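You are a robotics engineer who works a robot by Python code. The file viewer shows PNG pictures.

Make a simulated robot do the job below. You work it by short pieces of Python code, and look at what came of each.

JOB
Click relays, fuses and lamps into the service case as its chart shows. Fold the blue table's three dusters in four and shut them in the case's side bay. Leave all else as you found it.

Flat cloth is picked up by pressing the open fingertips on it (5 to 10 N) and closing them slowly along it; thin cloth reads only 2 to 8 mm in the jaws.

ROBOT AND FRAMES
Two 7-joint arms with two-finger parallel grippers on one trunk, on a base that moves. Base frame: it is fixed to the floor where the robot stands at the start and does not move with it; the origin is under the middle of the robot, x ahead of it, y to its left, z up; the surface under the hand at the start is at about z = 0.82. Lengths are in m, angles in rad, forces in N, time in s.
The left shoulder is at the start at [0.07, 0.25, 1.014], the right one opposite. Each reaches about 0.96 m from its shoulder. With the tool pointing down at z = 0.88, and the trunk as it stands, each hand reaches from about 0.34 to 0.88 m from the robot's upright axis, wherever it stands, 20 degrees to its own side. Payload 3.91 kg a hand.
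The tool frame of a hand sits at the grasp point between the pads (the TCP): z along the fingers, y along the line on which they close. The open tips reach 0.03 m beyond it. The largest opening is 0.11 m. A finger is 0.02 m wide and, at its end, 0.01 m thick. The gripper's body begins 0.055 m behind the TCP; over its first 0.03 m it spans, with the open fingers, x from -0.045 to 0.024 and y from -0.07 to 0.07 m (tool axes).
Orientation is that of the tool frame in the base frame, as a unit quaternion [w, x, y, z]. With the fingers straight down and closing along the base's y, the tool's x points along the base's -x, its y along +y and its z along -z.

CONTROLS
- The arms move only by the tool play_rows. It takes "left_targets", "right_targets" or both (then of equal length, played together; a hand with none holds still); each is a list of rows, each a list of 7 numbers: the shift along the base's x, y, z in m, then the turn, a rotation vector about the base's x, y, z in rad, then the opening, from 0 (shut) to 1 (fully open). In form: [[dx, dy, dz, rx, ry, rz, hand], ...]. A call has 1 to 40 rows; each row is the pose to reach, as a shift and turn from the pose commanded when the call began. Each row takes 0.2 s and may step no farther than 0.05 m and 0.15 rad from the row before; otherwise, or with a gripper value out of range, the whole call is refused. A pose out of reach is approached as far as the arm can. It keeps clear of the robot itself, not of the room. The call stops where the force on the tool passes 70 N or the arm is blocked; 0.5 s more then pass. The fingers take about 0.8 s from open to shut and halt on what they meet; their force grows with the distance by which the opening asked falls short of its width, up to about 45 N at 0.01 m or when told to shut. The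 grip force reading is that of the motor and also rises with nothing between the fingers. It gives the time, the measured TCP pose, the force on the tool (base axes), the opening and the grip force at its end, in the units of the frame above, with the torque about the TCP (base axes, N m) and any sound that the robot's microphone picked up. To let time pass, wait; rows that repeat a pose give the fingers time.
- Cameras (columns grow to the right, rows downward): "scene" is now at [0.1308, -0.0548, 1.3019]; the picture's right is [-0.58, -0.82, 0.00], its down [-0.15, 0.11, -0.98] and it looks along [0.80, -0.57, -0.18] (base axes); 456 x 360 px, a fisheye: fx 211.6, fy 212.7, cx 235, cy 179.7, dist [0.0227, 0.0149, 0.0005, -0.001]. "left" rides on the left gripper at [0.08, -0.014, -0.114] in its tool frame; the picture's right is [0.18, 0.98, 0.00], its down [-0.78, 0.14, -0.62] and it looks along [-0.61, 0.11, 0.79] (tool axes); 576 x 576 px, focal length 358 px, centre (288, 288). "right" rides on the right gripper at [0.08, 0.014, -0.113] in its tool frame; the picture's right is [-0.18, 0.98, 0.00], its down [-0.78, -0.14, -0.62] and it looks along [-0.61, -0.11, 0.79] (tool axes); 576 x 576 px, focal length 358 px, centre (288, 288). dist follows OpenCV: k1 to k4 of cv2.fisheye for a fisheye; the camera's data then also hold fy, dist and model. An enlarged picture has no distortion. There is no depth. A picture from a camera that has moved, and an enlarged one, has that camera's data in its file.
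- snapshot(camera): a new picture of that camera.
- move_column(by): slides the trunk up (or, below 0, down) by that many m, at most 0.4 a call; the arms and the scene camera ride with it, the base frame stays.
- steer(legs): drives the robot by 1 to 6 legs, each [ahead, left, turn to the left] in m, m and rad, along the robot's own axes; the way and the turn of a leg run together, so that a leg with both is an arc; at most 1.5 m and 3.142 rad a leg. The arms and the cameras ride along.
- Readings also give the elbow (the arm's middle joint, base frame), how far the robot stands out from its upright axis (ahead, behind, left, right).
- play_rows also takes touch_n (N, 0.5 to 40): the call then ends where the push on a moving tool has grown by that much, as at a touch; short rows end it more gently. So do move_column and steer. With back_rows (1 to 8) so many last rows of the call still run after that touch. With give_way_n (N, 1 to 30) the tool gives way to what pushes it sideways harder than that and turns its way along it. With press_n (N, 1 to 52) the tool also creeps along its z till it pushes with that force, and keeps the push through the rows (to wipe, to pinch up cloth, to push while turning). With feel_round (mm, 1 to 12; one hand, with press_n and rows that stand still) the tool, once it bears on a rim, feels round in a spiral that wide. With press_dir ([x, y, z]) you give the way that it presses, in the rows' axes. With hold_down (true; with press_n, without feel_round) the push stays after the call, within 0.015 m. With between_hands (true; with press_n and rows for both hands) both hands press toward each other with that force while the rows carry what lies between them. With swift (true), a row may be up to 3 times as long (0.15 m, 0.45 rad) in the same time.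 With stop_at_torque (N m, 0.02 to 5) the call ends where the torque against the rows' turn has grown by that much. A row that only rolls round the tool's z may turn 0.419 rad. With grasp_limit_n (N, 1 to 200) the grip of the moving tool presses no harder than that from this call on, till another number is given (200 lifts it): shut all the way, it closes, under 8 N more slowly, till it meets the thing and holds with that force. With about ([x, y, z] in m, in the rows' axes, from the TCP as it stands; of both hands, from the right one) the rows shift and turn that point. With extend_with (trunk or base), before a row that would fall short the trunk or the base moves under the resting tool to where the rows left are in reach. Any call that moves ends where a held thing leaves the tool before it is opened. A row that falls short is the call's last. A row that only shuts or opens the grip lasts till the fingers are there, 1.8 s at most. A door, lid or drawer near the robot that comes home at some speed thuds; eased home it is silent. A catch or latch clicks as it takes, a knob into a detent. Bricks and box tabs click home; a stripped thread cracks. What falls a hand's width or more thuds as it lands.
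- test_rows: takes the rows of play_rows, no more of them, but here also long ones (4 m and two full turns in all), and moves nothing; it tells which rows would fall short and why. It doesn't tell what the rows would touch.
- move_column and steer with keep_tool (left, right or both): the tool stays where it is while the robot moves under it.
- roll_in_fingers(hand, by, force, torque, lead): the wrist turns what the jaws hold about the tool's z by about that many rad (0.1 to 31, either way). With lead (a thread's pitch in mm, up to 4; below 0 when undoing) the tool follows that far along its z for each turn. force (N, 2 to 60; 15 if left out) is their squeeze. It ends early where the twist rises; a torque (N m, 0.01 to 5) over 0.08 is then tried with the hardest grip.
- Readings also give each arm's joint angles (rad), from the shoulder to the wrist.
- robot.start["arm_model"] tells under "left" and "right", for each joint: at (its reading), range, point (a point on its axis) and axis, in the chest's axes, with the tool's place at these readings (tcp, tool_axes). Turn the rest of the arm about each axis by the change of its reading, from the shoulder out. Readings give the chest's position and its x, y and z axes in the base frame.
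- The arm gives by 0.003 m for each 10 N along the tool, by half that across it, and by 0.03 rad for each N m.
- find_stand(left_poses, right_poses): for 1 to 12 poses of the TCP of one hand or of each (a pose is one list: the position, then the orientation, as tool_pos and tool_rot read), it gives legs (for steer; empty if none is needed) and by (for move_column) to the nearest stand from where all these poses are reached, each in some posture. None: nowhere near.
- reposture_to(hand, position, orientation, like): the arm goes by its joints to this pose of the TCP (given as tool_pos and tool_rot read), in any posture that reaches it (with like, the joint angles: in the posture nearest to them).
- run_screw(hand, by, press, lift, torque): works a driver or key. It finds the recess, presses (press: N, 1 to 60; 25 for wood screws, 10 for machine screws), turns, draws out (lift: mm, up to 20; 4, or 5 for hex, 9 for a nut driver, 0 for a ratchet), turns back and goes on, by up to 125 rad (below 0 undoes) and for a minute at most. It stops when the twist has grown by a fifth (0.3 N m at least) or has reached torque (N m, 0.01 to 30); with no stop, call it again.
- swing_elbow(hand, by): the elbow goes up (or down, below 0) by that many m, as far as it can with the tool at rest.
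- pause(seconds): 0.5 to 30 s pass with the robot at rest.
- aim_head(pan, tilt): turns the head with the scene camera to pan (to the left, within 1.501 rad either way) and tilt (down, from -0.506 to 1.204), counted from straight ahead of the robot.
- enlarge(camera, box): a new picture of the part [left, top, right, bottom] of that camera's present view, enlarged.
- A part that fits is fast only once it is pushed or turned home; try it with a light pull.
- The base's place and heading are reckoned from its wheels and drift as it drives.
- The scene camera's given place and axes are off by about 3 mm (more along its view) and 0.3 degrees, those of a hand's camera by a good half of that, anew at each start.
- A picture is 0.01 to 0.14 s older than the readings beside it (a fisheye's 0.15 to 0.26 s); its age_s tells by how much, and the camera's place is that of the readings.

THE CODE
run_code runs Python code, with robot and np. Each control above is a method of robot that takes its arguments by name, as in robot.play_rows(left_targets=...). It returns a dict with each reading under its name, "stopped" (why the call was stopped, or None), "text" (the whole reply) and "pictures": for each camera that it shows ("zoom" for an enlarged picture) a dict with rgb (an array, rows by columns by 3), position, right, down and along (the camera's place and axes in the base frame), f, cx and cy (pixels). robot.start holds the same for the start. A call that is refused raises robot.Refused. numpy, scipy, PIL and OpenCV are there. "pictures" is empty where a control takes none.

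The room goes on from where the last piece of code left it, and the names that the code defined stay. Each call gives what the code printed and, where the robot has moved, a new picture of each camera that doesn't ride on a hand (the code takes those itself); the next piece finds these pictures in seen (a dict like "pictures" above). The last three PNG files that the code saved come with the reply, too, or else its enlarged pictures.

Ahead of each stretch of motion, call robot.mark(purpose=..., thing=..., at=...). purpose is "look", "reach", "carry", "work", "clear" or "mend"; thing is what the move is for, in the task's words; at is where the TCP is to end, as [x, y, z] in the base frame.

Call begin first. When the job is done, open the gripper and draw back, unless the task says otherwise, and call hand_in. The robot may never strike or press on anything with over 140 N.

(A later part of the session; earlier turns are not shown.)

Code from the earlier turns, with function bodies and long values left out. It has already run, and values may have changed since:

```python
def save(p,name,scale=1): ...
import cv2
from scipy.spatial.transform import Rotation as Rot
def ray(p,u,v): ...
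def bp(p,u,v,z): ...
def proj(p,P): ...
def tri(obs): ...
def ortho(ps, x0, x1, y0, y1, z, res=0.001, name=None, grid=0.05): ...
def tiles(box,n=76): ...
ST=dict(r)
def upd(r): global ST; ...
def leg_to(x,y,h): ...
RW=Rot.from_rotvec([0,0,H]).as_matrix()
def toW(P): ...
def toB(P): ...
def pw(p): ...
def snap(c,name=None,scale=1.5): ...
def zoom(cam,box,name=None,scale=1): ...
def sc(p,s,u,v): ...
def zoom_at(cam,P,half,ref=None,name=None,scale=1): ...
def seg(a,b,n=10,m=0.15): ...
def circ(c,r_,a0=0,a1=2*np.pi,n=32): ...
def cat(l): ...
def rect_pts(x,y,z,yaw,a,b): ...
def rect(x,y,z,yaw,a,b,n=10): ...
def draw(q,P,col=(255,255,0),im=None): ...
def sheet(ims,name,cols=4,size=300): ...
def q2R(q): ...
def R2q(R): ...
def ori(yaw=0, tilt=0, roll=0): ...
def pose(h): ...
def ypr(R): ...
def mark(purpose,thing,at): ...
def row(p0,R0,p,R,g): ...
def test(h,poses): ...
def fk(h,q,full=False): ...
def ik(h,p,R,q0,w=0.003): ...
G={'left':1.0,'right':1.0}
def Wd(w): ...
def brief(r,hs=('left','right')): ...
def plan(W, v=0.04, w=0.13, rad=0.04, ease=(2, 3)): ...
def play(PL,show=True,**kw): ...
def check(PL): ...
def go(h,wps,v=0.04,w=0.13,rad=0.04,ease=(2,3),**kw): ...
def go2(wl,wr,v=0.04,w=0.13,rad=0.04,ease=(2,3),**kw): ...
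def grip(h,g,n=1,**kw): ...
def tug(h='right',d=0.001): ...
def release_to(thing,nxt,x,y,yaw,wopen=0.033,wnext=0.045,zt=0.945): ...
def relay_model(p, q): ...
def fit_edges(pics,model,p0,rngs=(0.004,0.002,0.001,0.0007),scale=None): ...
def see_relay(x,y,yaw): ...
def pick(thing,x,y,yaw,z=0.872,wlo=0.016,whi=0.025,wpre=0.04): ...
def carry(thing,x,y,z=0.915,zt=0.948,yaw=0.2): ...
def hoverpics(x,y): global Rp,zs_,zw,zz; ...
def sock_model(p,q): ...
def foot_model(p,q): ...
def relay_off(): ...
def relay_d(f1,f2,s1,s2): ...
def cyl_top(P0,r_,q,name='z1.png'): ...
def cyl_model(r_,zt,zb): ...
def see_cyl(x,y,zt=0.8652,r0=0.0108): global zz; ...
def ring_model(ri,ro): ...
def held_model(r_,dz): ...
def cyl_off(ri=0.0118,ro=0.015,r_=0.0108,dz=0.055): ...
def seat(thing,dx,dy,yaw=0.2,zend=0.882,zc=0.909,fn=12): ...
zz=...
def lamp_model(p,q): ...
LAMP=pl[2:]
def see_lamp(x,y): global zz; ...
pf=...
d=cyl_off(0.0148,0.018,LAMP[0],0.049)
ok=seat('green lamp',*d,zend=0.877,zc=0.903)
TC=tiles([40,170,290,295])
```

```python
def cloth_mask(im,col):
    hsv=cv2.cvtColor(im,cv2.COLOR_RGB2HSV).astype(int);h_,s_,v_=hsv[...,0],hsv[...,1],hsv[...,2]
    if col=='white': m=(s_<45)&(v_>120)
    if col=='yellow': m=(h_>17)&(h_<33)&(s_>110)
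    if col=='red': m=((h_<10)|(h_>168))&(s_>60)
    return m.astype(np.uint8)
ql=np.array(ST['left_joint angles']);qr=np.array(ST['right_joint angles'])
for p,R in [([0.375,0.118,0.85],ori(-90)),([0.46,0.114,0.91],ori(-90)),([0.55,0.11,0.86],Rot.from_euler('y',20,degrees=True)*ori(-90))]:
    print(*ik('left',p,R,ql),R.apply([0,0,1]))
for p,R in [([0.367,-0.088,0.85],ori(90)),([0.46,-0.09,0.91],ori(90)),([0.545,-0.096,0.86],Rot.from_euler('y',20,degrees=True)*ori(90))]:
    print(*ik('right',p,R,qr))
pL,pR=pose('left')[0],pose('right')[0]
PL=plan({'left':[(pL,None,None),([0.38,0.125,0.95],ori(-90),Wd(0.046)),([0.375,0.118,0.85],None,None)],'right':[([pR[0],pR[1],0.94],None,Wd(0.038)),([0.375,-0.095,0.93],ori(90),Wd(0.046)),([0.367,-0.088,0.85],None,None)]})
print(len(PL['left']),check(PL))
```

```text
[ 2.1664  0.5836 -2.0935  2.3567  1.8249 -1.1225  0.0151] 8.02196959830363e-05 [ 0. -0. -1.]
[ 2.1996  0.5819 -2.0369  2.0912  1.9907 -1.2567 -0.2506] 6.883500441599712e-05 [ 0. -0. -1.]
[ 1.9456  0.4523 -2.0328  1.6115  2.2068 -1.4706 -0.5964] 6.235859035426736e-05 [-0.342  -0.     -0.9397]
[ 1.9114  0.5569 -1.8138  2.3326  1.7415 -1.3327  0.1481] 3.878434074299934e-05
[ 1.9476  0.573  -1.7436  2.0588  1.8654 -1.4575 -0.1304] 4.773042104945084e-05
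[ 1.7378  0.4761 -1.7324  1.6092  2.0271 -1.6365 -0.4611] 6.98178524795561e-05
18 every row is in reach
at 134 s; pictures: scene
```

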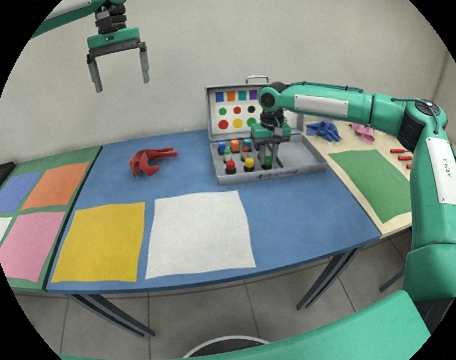

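```python
zred_s=zoom_at('scene',[0.79,0.16,0.83],32)
mark('clear','green lamp',[pR[0],pR[1],0.93])
upd(robot.play_rows(right_targets=[[0,0,0,0,0,0,Wd(0.038)]]));G['right']=Wd(0.038)
mark('reach','white duster',[0.367,-0.088,0.85])
go2([(pL+[-0.04,0,-0.03],ori(-15),None),([0.38,0.122,0.95],ori(-90),Wd(0.046)),([0.375,0.118,0.875],None,None)],
    [([pR[0],pR[1],0.94],None,Wd(0.038)),([0.375,-0.095,0.94],ori(90),Wd(0.046)),([0.367,-0.088,0.875],None,None)],rad=0.03)
Lp=snap('left');Rp=snap('right');sheet([Lp['rgb'],Rp['rgb']],'z1.png',2,576)
a=ortho(Lp,0.30,0.45,0.05,0.20,0.822,0.15/576,'o.png',grid=0.01);b=ortho(Rp,0.30,0.45,-0.17,-0.02,0.822,0.15/576,'o2.png',grid=0.01)
```

```text
t=139.9 stopped=None
 left p=[0.3742 0.1186 0.8758] ypr=[-89.9  -0.1   0.1] F=[-0.   0.4  0.2] w=0.0456 gf=0.1 q=[ 2.18  0.62 -2.02  2.35  1.89 -1.2  -0.  ]
 right p=[ 0.3676 -0.0872  0.8771] ypr=[89.8 -0.2 -0.6] F=[-0.2  0.2  0. ] w=0.0472 gf=0.1 q=[ 1.96  0.56 -1.76  2.33  1.81 -1.37  0.14]
 left joints allow a turn about the tool's z of: [2.967, -3.316] | right joints allow a turn about the tool's z of: [3.491, -3.142]
at 140 s; pictures: scene, z1.png, o.png, o2.png
```

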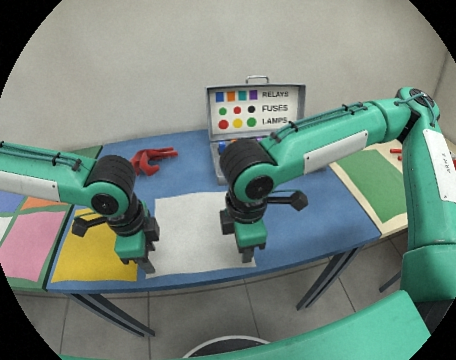

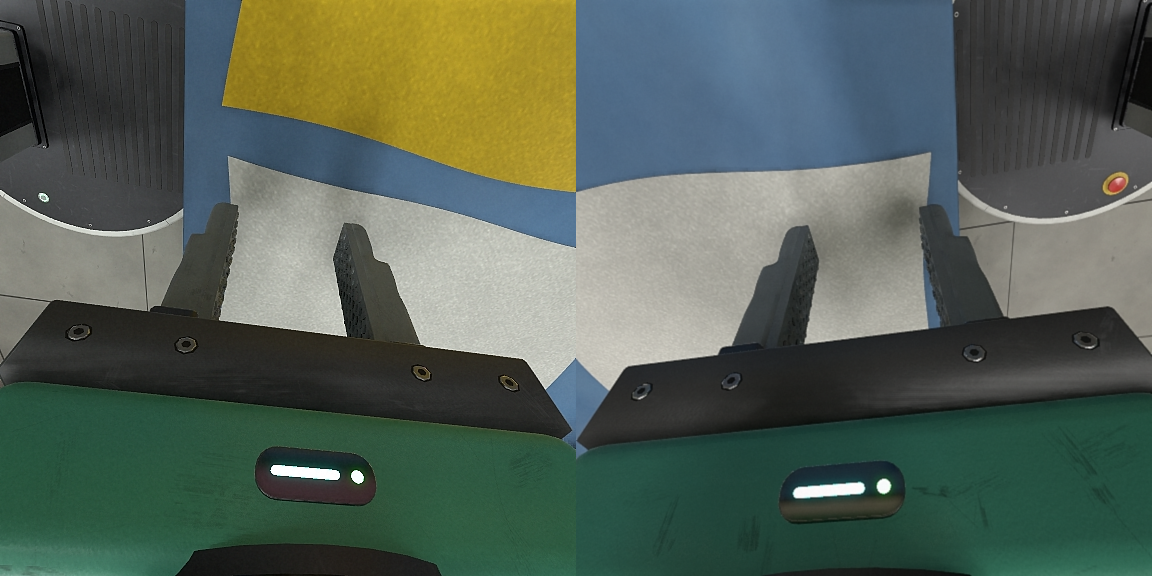

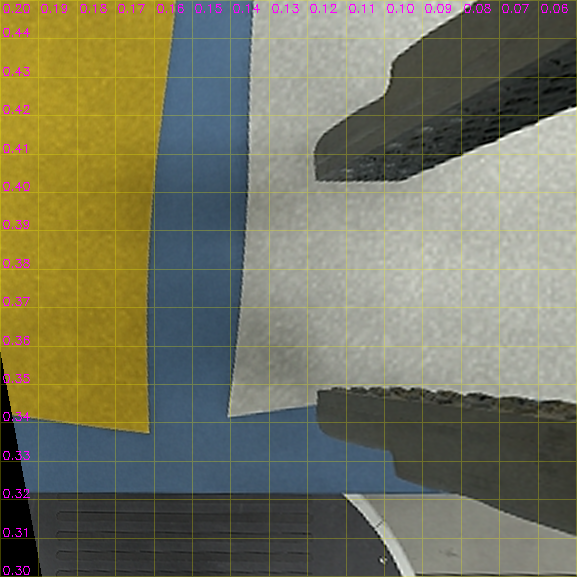

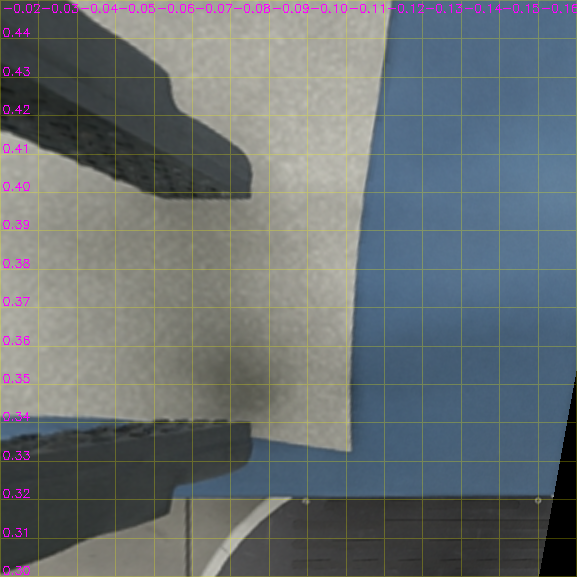

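```python
mark('reach','white duster',[0.366,-0.091,0.852])
go2([([0.3755,0.119,0.854],ori(-90),None)],[([0.366,-0.091,0.854],ori(90),None)],v=0.012,ease=(1,1))
mark('work','white duster',[0.387,-0.091,0.851])
g=Wd(0.046);n=8
rows=[[0,0,0,0,0,0,g]]*5+[[*(RW@[0.021*(i+1)/n,0,0]),0,0,0,g*(1-(i+1)/n)] for i in range(n)]+[[*(RW@[0.021,0,0]),0,0,0,0]]
rows=[[float(x) for x in r_] for r_ in rows]
r=upd(robot.play_rows(left_targets=rows,right_targets=rows,press_n=7));G['left']=G['right']=0;brief(r)
def both(name='z1.png',half=130):
    global Lp,Rp
    Lp=snap('left');Rp=snap('right')
    a=zoom('left',[288-half,230-half,288+half,230+half]);b=zoom('right',[288-half,230-half,288+half,230+half])
    sheet([a['rgb'],b['rgb']],name,2,576)
both()
zs_=zoom('scene',[120,170,290,300],'z2.png',2)
```

```text
t=141.0 stopped=None
 left p=[0.3751 0.1193 0.8542] ypr=[-89.9  -0.1  -0.1] F=[-0.   0.5  0.1] w=0.0456 gf=0.1 q=[ 2.14  0.61 -2.05  2.36  1.82 -1.17  0.02]
 right p=[ 0.3652 -0.0913  0.854 ] ypr=[89.8 -0.1  0.1] F=[-0.1  0.2 -0.1] w=0.0472 gf=0.2 q=[ 1.91  0.57 -1.8   2.34  1.75 -1.35  0.15]
 left joints allow a turn about the tool's z of: [2.967, -3.316] | right joints allow a turn about the tool's z of: [3.491, -3.142]
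t=144.0 stopped=None
 left p=[0.3942 0.1183 0.8511] ypr=[-90.2   0.1  -0.4] F=[-4.4 -0.6  6.3] w=0.0019 gf=35.7 q=[ 2.11  0.61 -2.05  2.3   1.82 -1.18 -0.04]
 right p=[ 0.3847 -0.091   0.85  ] ypr=[90.2 -0.1  0.2] F=[-4.1  1.5  6.6] w=0.0020 gf=40.6 q=[ 1.89  0.57 -1.8   2.29  1.74 -1.36  0.09]
 left joints allow a turn about the tool's z of: [2.967, -3.316] | right joints allow a turn about the tool's z of: [2.967, -2.967]
at 144 s; pictures: scene, z1.png, z2.png
```

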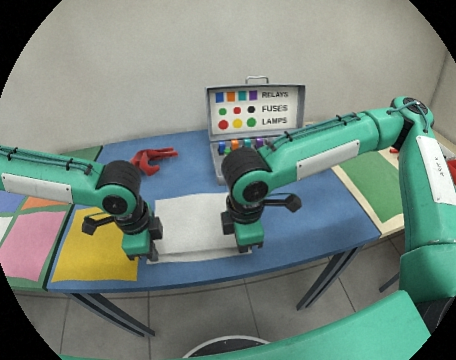

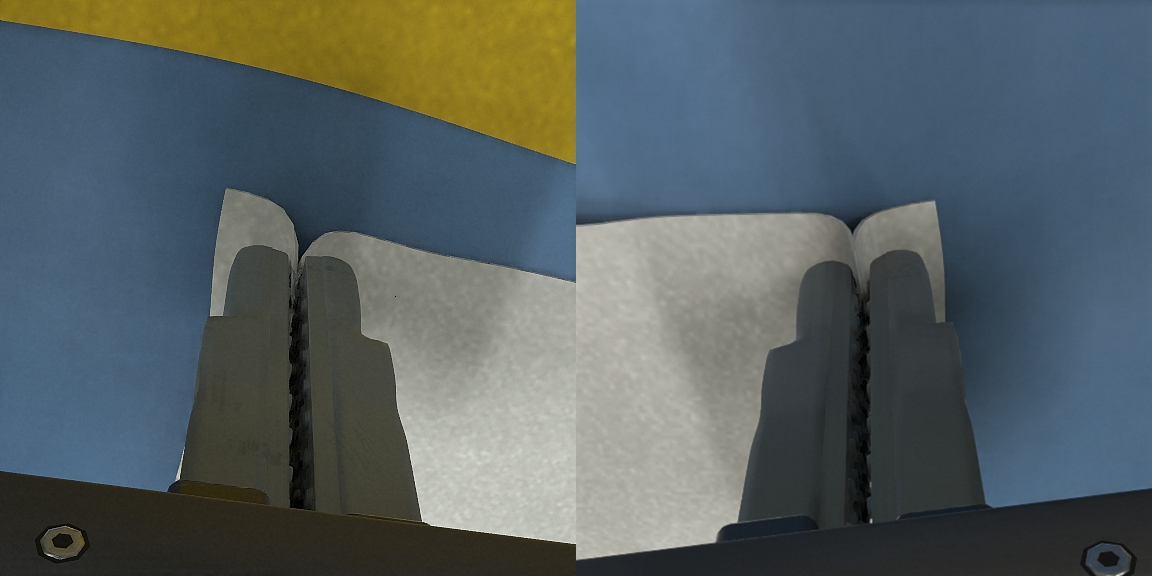

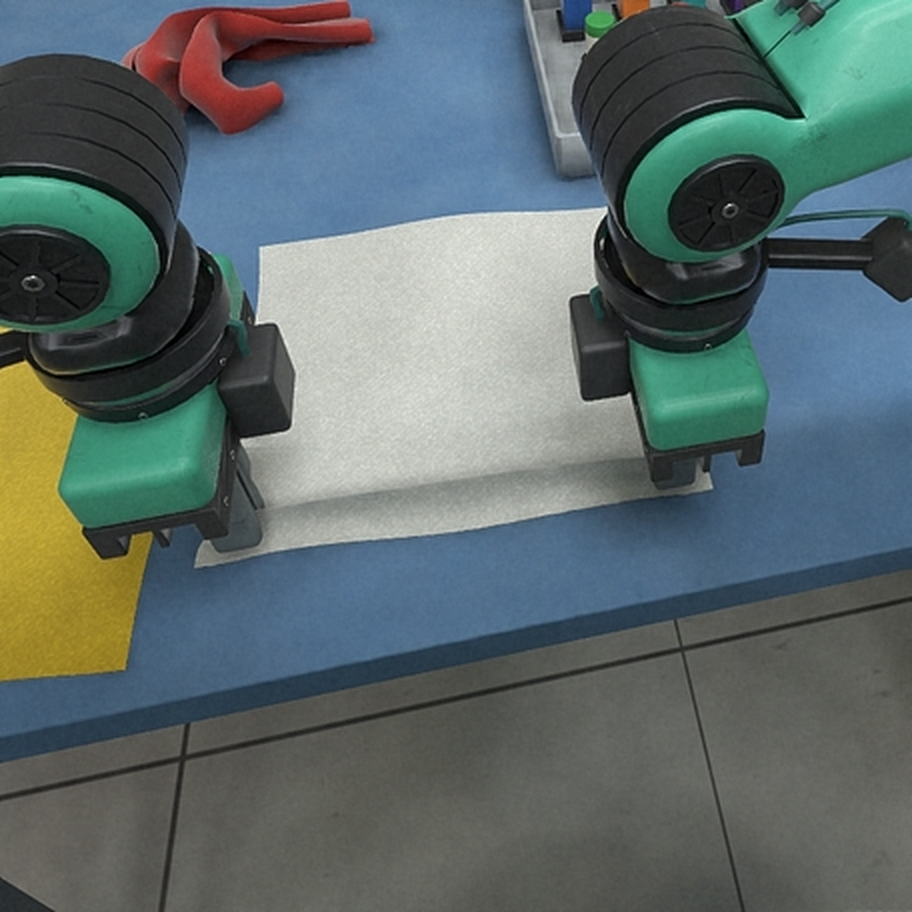

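```python
def tcp(tip,R): return np.asarray(tip,float)-R.apply([0,0,0.03])
def tip(h):
    p,R=pose(h);return p+R.apply([0,0,0.03])
def Ry(a): return Rot.from_euler('y',a,degrees=True)
def Rx(a): return Rot.from_euler('x',a,degrees=True)
def arc(h,end,hh,Rend,n=6,skew=0.0):
    a=tip(h);R0=pose(h)[1];end=np.array(end,float);out=[]
    for t in np.linspace(0,1,n+1)[1:]:
        s=0.5*(t+(1-np.cos(np.pi*t))/2);R=Rot.from_rotvec((Rend*R0.inv()).as_rotvec()*t)*R0
        out.append((tcp(a+(end-a)*s+[0,0,hh*np.sin(np.pi*t)],R),R,None))
    return out
mark('work','white duster',[0.545,-0.10,0.862])
go2(arc('left',[0.541,0.108,0.834],0.05,Ry(20)*ori(-90)),arc('right',[0.534,-0.101,0.834],0.05,Ry(20)*ori(90)),v=0.022,rad=0.02)
both(half=220)
zs_=zoom('scene',[120,150,290,290],'z2.png',2)
```

```text
t=146.6 stopped=None
 left p=[0.5532 0.1079 0.8618] ypr=[-89.7   0.1 -20. ] F=[-0.4 -2.3  4. ] w=0.0019 gf=35.5 q=[ 1.92  0.46 -1.98  1.61  2.18 -1.5  -0.57]
 right p=[ 0.5461 -0.1007  0.8598] ypr=[89.7  0.1 19.8] F=[0.2 3.3 0.1] w=0.0019 gf=40.3 q=[ 1.76  0.48 -1.77  1.62  2.04 -1.61 -0.47]
 left joints allow a turn about the tool's z of: [2.443, -3.84] | right joints allow a turn about the tool's z of: [3.84, -2.618]
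at 147 s; pictures: scene, z1.png, z2.png
```

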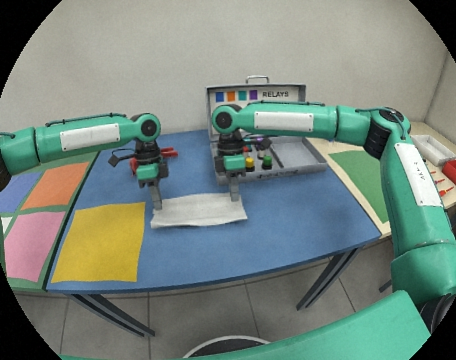

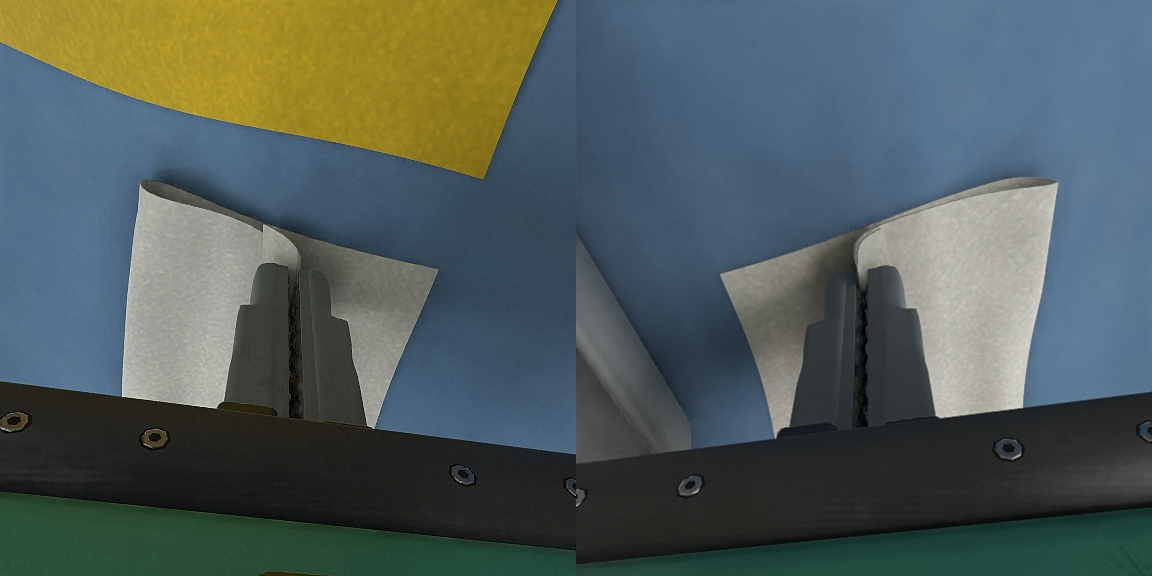

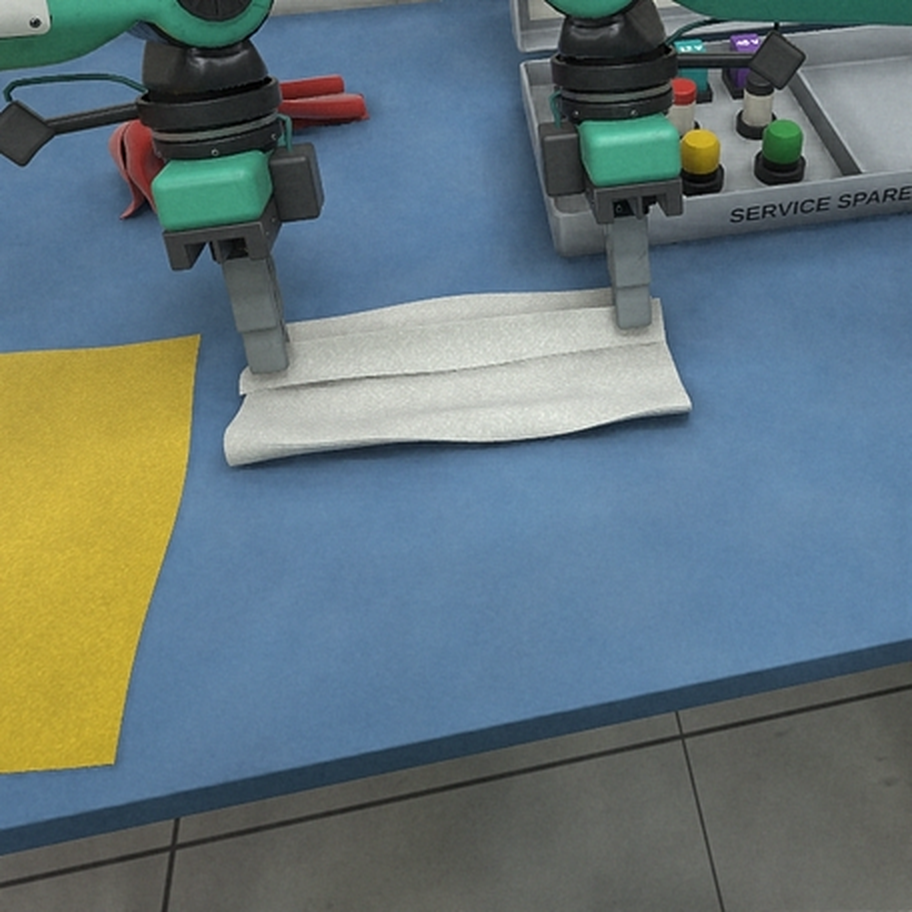

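```python
print(tip('left'),tip('right'))
for p_,yy in((Lp,(0.05,0.20)),(Rp,(-0.17,-0.02))):
    pass
a=ortho(Lp,0.44,0.64,0.02,0.22,0.822,0.2/576,grid=0);b=ortho(Rp,0.44,0.64,-0.2,0.0,0.822,0.2/576,grid=0)
for im,y1 in((a,0.22),(b,0.0)):
    m=cloth_mask(im,'white');n_,lab,st,_=cv2.connectedComponentsWithStats(m);k=1+st[1:,4].argmax();rr,cc=np.nonzero(lab==k)
    X=0.64-rr*0.2/576;Y=y1-cc*0.2/576;j=(X+Y*(1 if y1>0 else -1)).argmax();print('far corner',X[j],Y[j],'fold x',X.min())
tl,tr=tip('left'),tip('right')
mark('clear','white duster',[tr[0]+0.03,tr[1],0.865])
Rl,Rr=Ry(8)*ori(-90),Ry(8)*ori(90)
go2([(tcp([tl[0]+0.022,tl[1]-0.001,0.833],Rl),Rl,Wd(0.034))],[(tcp([tr[0]+0.022,tr[1]+0.001,0.833],Rr),Rr,Wd(0.034))],v=0.007,ease=(1,1))
both(half=220)
zs_=zoom('scene',[120,150,290,290],'z2.png',2)
```

```text
[0.5429 0.1078 0.8336] [ 0.536  -0.1006  0.8316]
far corner 0.5396527777777778 0.11930555555555555 fold x 0.46499999999999997
far corner 0.5323611111111111 -0.11666666666666667 fold x 0.45180555555555557
t=147.7 stopped=None
 left p=[0.5687 0.108  0.8606] ypr=[-90.3  -0.2  -7.7] F=[-0.2 -0.3  0.4] w=0.0342 gf=0.1 q=[ 1.97  0.48 -2.02  1.69  2.02 -1.36 -0.51]
 right p=[ 0.5622 -0.1     0.8633] ypr=[89.9 -0.1  8.3] F=[-0.   0.4 -0.5] w=0.0338 gf=0.1 q=[ 1.82  0.5  -1.79  1.7   1.9  -1.51 -0.43]
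 left joints allow a turn about the tool's z of: [2.443, -3.84] | right joints allow a turn about the tool's z of: [3.84, -2.618]
at 148 s; pictures: scene, z1.png, z2.png
```

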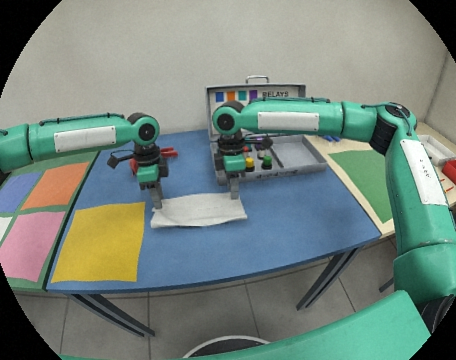

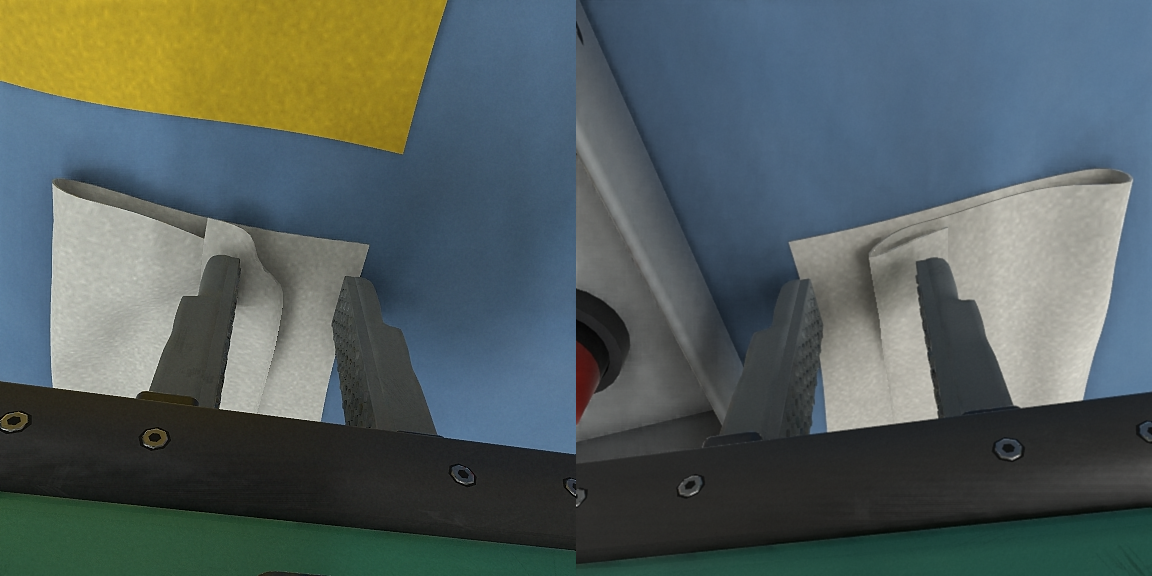

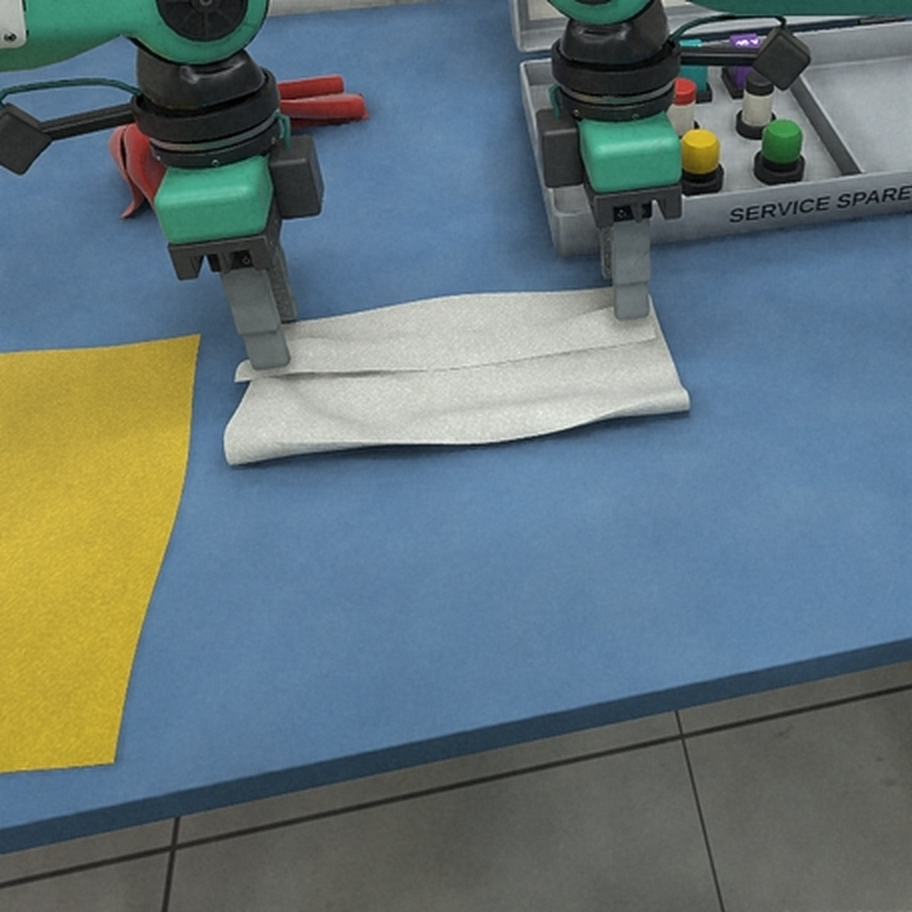

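```python
pL,pR=pose('left')[0],pose('right')[0]
mark('clear','white duster',[pR[0]+0.008,pR[1],0.91])
go2([(pL+[0.008,0,0.010],ori(-90),None),(pL+[0.008,0,0.05],None,None)],[(pR+[0.006,0,0.008],ori(90),None),(pR+[0.006,0,0.048],None,None)],v=0.015,rad=0.005,ease=(1,1))
both(half=220)
zs_=zoom('scene',[120,150,290,290],'z2.png',2)
```

```text
t=149.1 stopped=None
 left p=[0.5772 0.1078 0.9106] ypr=[-89.7   0.   -0.3] F=[-0.1  0.4  0.2] w=0.0342 gf=0.1 q=[ 2.07  0.49 -2.    1.72  1.98 -1.35 -0.47]
 right p=[ 0.5685 -0.0997  0.9106] ypr=[89.9  0.  -0.2] F=[ 0.4  0.2 -0.3] w=0.0338 gf=0.1 q=[ 1.9   0.52 -1.77  1.74  1.84 -1.5  -0.39]
 left joints allow a turn about the tool's z of: [2.618, -3.84] | right joints allow a turn about the tool's z of: [3.665, -2.618]
at 149 s; pictures: scene, z1.png, z2.png
```

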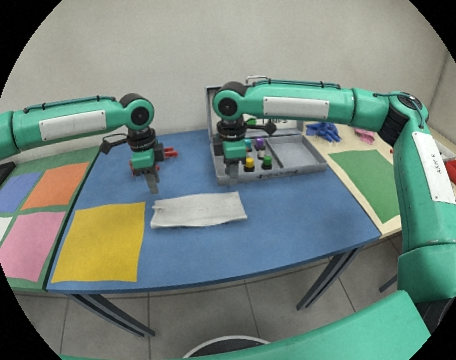

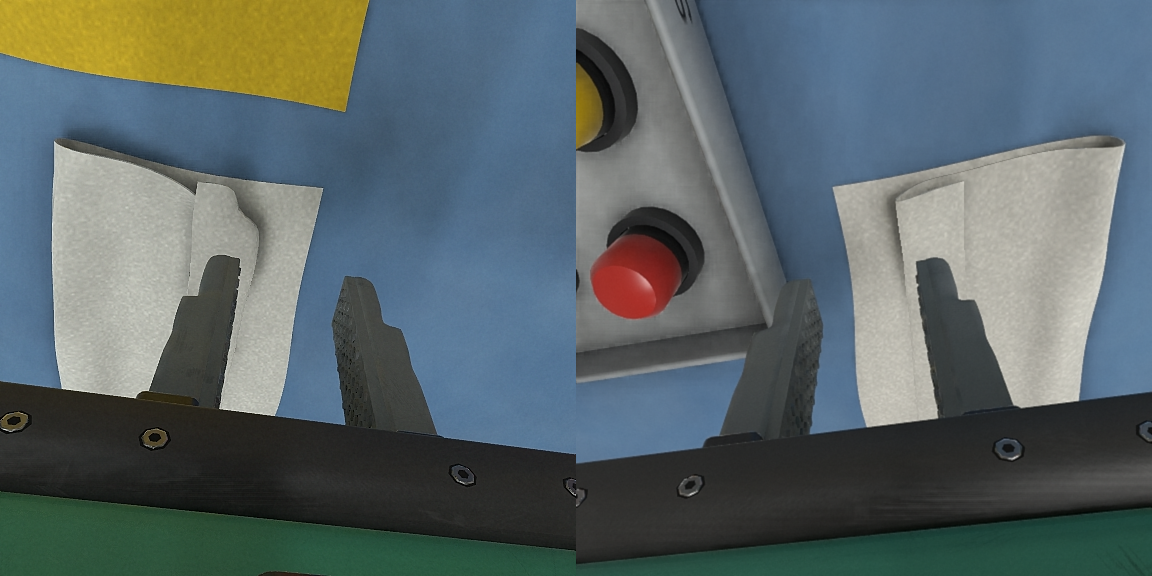

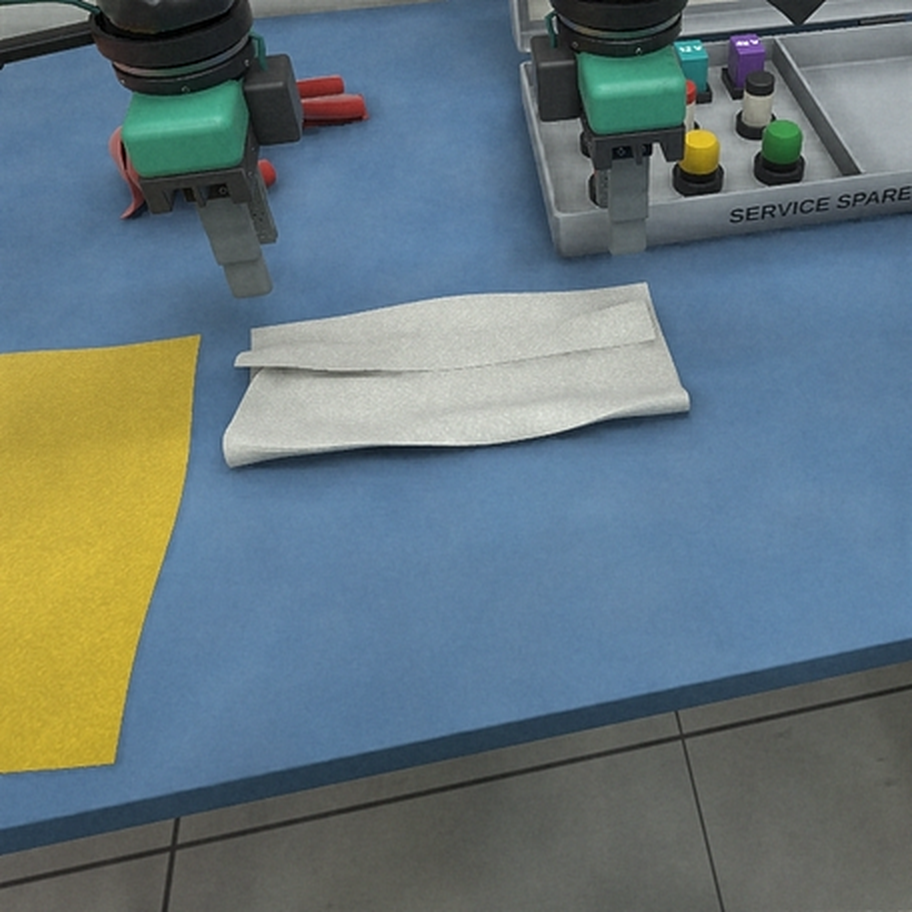

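```python
zl=zoom_at('left',[0.545,0.115,0.825],55,Lp);zr=zoom_at('right',[0.545,-0.105,0.825],55,Rp)
sheet([zl['rgb'],zr['rgb']],'z1.png',2,640)
sl=zoom_at('scene',[0.53,0.085,0.825],22);sr=zoom_at('scene',[0.53,-0.075,0.825],22)
sheet([sl['rgb'],sr['rgb']],'z2.png',2,640)
TC=tiles([140,180,260,240],n=50)
ortho(TC,0.42,0.62,-0.15,0.17,0.824,0.0003,'o.png',grid=0.02)
```

```text
at 149 s; pictures: z1.png, z2.png, o.png
```

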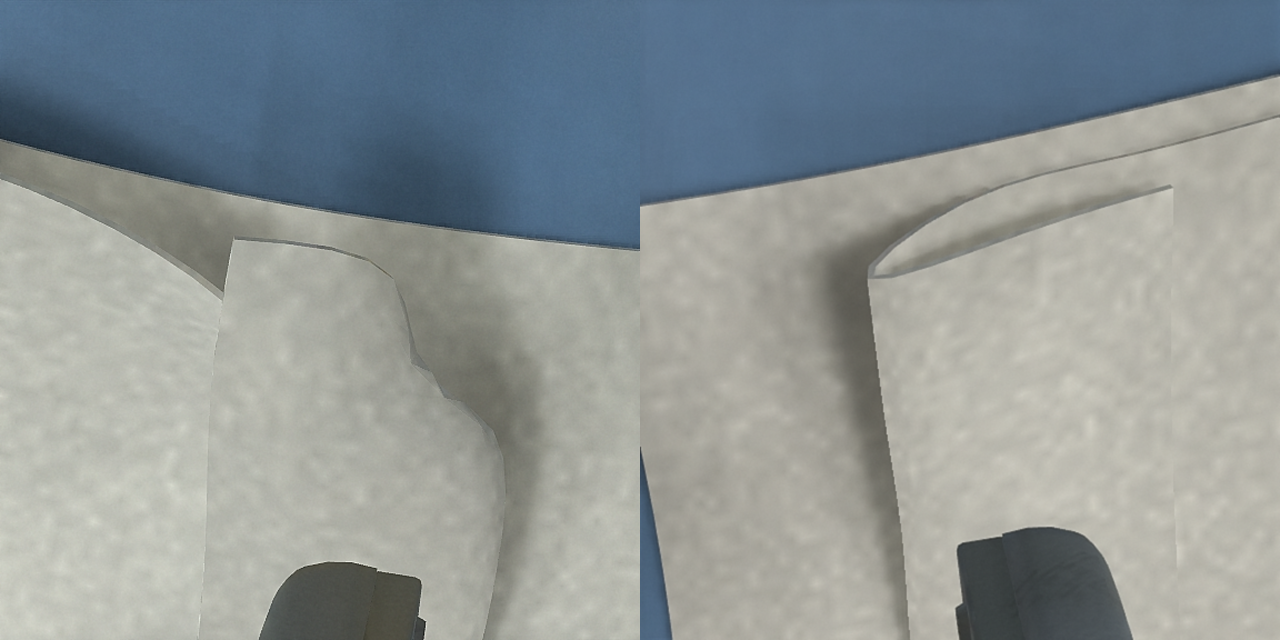

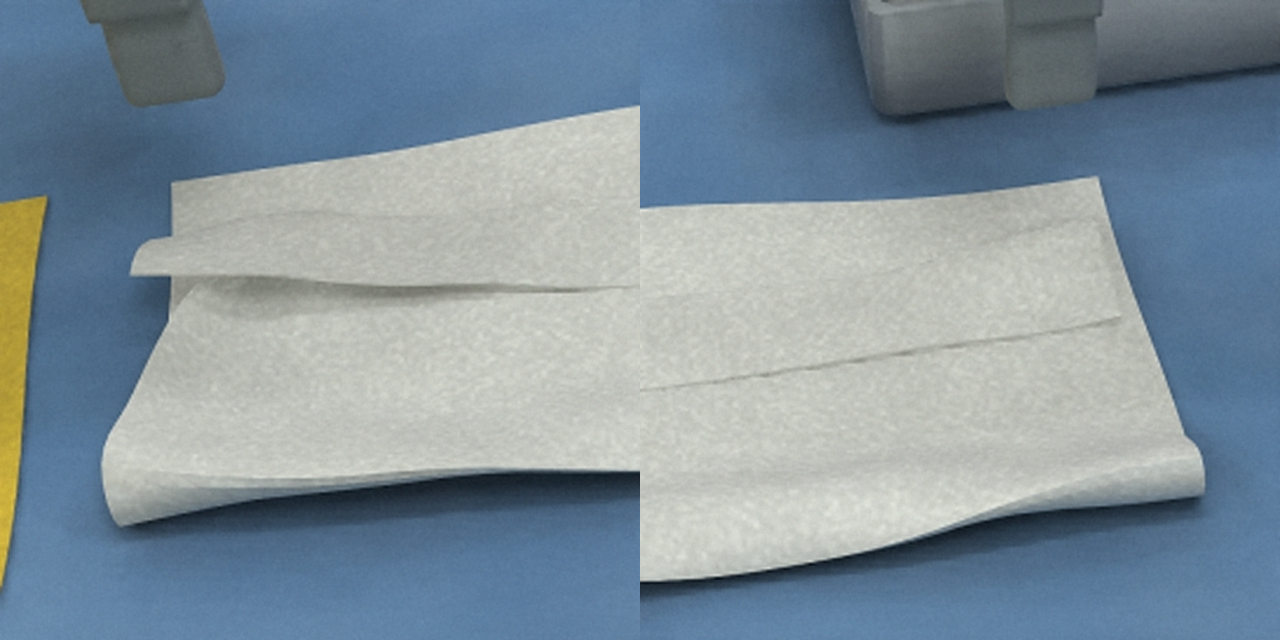

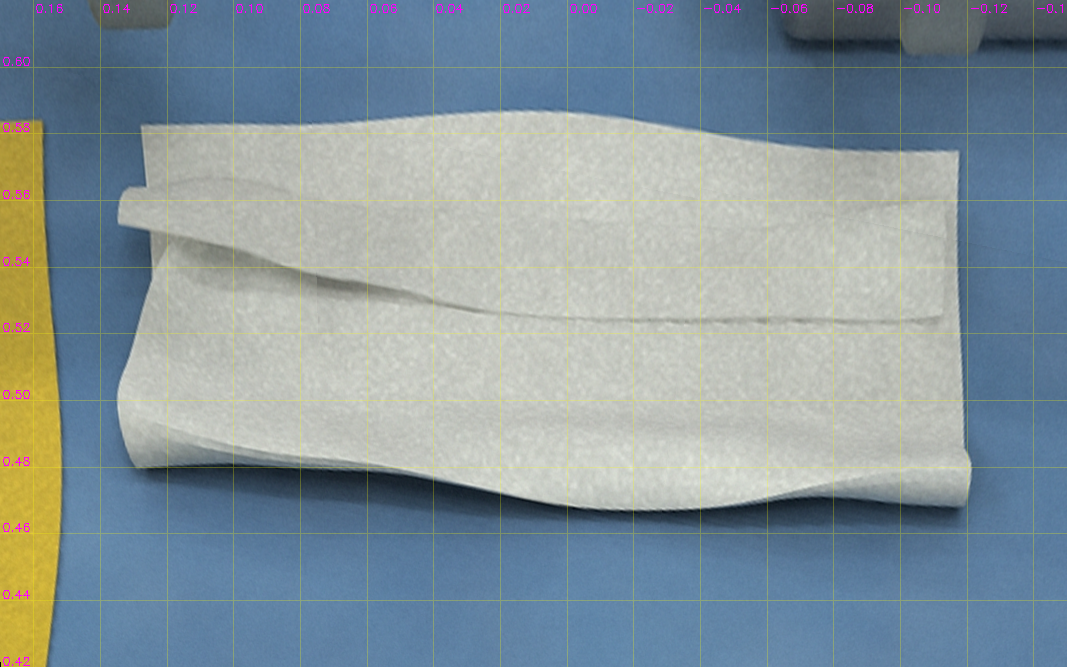

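```python
a=640/576;b=640/456
for k,o in {'L flap corner':[sc(zl,a,233,238),sc(sl,b,130,274)],'R flap corner':[sc(zr,a,532,186),sc(sr,b,481,317)],'R hinge':[sc(zr,a,229,272),sc(sr,b,462,231)]}.items(): print(k,*tri(o))
print('far corners scene',bp(*sc(sl,b,172,183),0.821),bp(*sc(sr,b,459,177),0.821))
# far corners in the hand cameras (from the 440 px crops shown before)
def crop(p,u,v,half=220): return (p,288-half+u*2*half/576,230-half+v*2*half/576)
print('far corners hands',bp(*crop(Lp,323,187),0.821),bp(*crop(Rp,833-576,187),0.821))
print('tri',tri([sc(sl,b,172,183),crop(Lp,323,187)]),tri([sc(sr,b,459,177),crop(Rp,257,187)]))
for z in (0.826,0.83,0.835): print(z,bp(*sc(zl,a,503,460),z),bp(*sc(zr,a,229,272),z),bp(*sc(zr,a,532,186),z))
zl2=zoom_at('left',[0.49,0.125,0.825],55,Lp);zr2=zoom_at('right',[0.48,-0.115,0.825],55,Rp)
sheet([zl2['rgb'],zr2['rgb']],'z1.png',2,640)
```

```text
L flap corner [0.5377 0.1277 0.8411] [[-5.2, -12.0], [3.1, -2.3]]
R flap corner [ 0.5245 -0.1133  0.824 ] [[-2.8, 7.5], [2.1, 0.8]]
R hinge [ 0.5526 -0.113   0.827 ] [[3.1, -9.2], [-2.4, -1.1]]
far corners scene [0.5853 0.1289 0.821 ] [ 0.5774 -0.1186  0.821 ]
far corners hands [0.5878 0.1278 0.821 ] [ 0.5785 -0.1202  0.821 ]
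tri (array([0.5873, 0.1285, 0.82  ]), [[2.4, -2.1], [-0.7, -1.9]]) (array([ 0.579 , -0.1193,  0.8192]), [[1.0, 0.5], [-0.3, 0.7]])
0.826 [0.5638 0.1053 0.826 ] [ 0.5531 -0.1118  0.826 ] [ 0.5245 -0.1147  0.826 ]
0.83 [0.5638 0.1069 0.83  ] [ 0.5531 -0.1132  0.83  ] [ 0.5251 -0.116   0.83  ]
0.835 [0.5638 0.109  0.835 ] [ 0.5531 -0.1149  0.835 ] [ 0.5258 -0.1177  0.835 ]
at 149 s; pictures: z1.png
```

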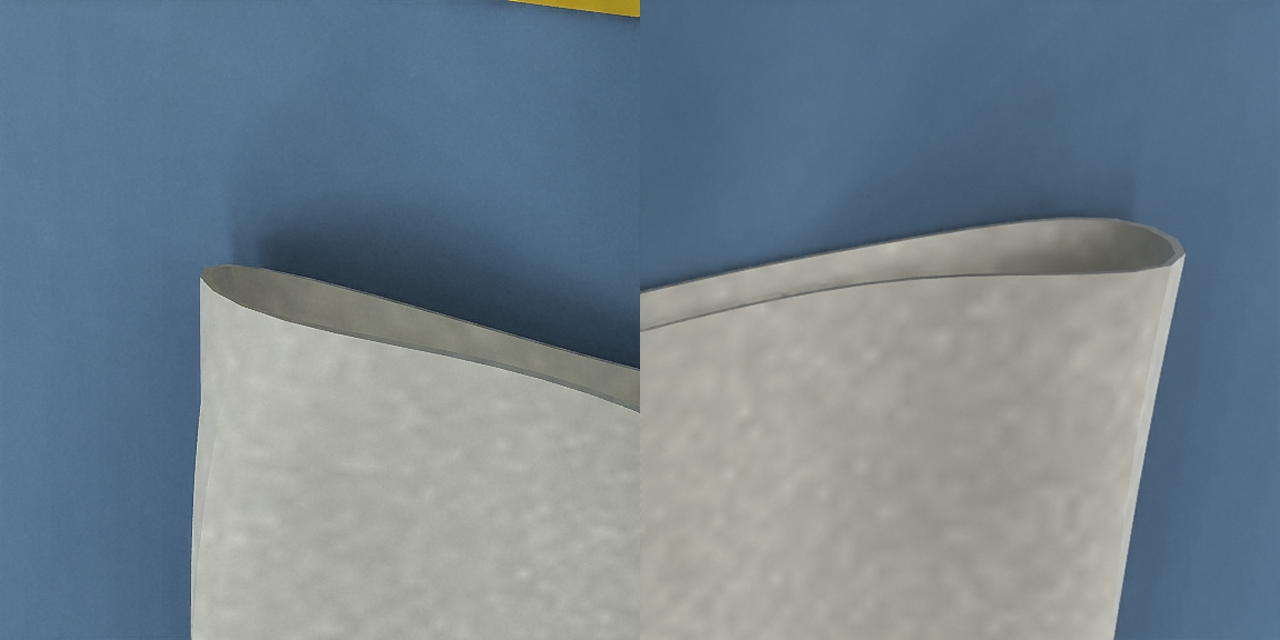

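```python
Rl=ori(-90)
mark('mend','white duster',[0.567,0.112,0.868])
go('left',[(tcp([0.5505,0.112,0.855],Rl),Rl,Wd(0.046)),(tcp([0.5505,0.112,0.8295],Rl),None,None)],v=0.02,rad=0.008,ease=(1,2),show=False)
a1=zoom('left',[130,70,450,390])
go('left',[(tcp([0.560,0.112,0.834],Rl),None,Wd(0.026)),(tcp([0.567,0.112,0.838],Rl),None,Wd(0.008)),(None,None,0)],v=0.004,rad=0.002,ease=(0,0))
a2=zoom('left',[130,70,450,390])
sheet([a1['rgb'],a2['rgb']],'z1.png',2,576)
zs_=zoom('scene',[135,165,265,250],'z2.png',2)
```

```text
t=152.0 stopped=None
 left p=[0.5674 0.1116 0.8678] ypr=[-89.9  -0.2   0.3] F=[-0.4  0.3  0.3] w=0.0018 gf=45.2 q=[ 2.02  0.51 -2.03  1.79  1.9  -1.28 -0.43]
 left joints allow a turn about the tool's z of: [2.618, -3.665]
at 152 s; pictures: scene, z1.png, z2.png
```

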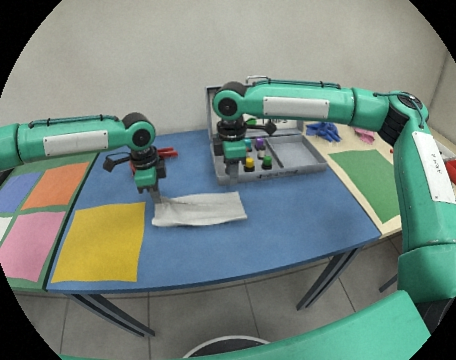

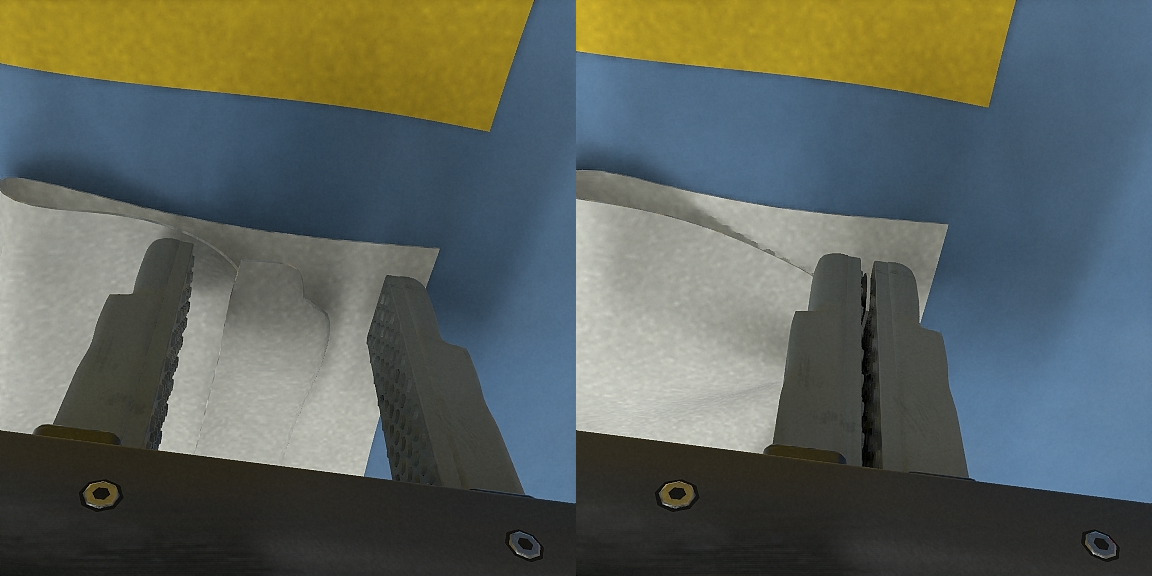

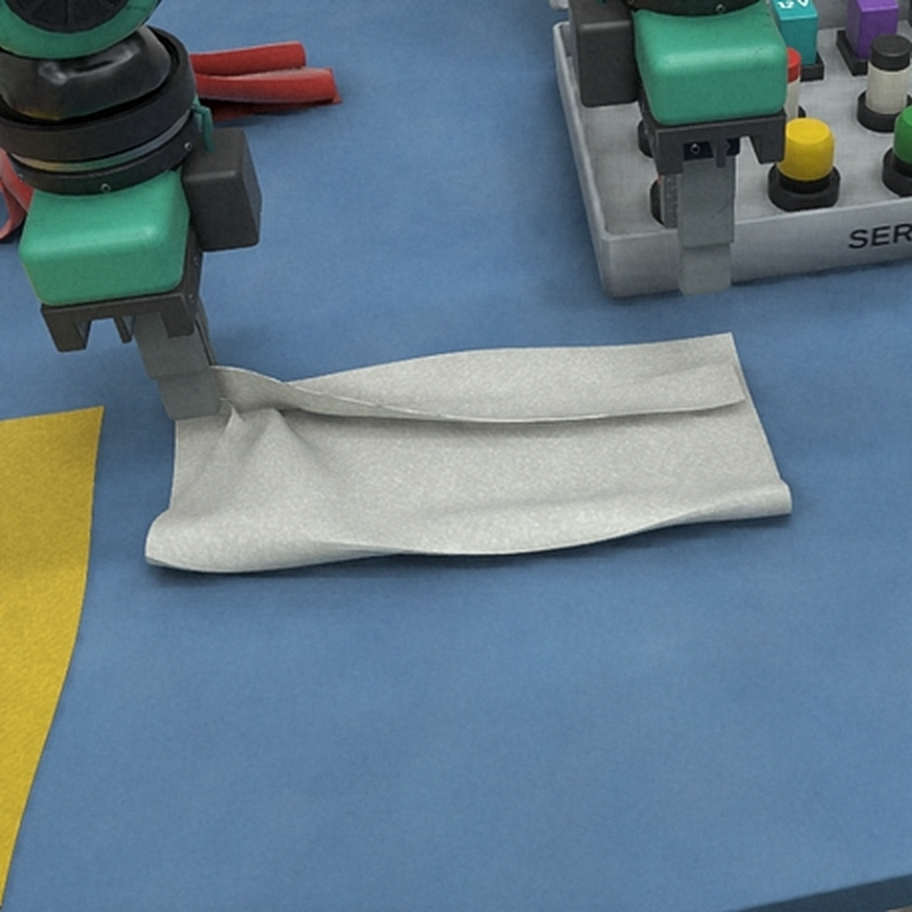

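```python
Rl=Ry(15)*ori(-90)
mark('mend','white duster',[0.585,0.12,0.89])
go('left',[(tcp([0.577,0.120,0.862],Rl),Rl,None)],v=0.012,ease=(1,1))
Rp=snap('right','r.png')
zs_=zoom('scene',[135,165,265,250],'z2.png',2)
```

```text
t=153.4 stopped=None
 left p=[0.5844 0.1202 0.8914] ypr=[-90.3   0.4 -14.8] F=[-0.4  0.1  0.4] w=0.0018 gf=45.6 q=[ 1.97  0.47 -1.99  1.55  2.15 -1.51 -0.63]
 left joints allow a turn about the tool's z of: [2.443, -3.84]
at 153 s; pictures: scene, r.png, z2.png
```

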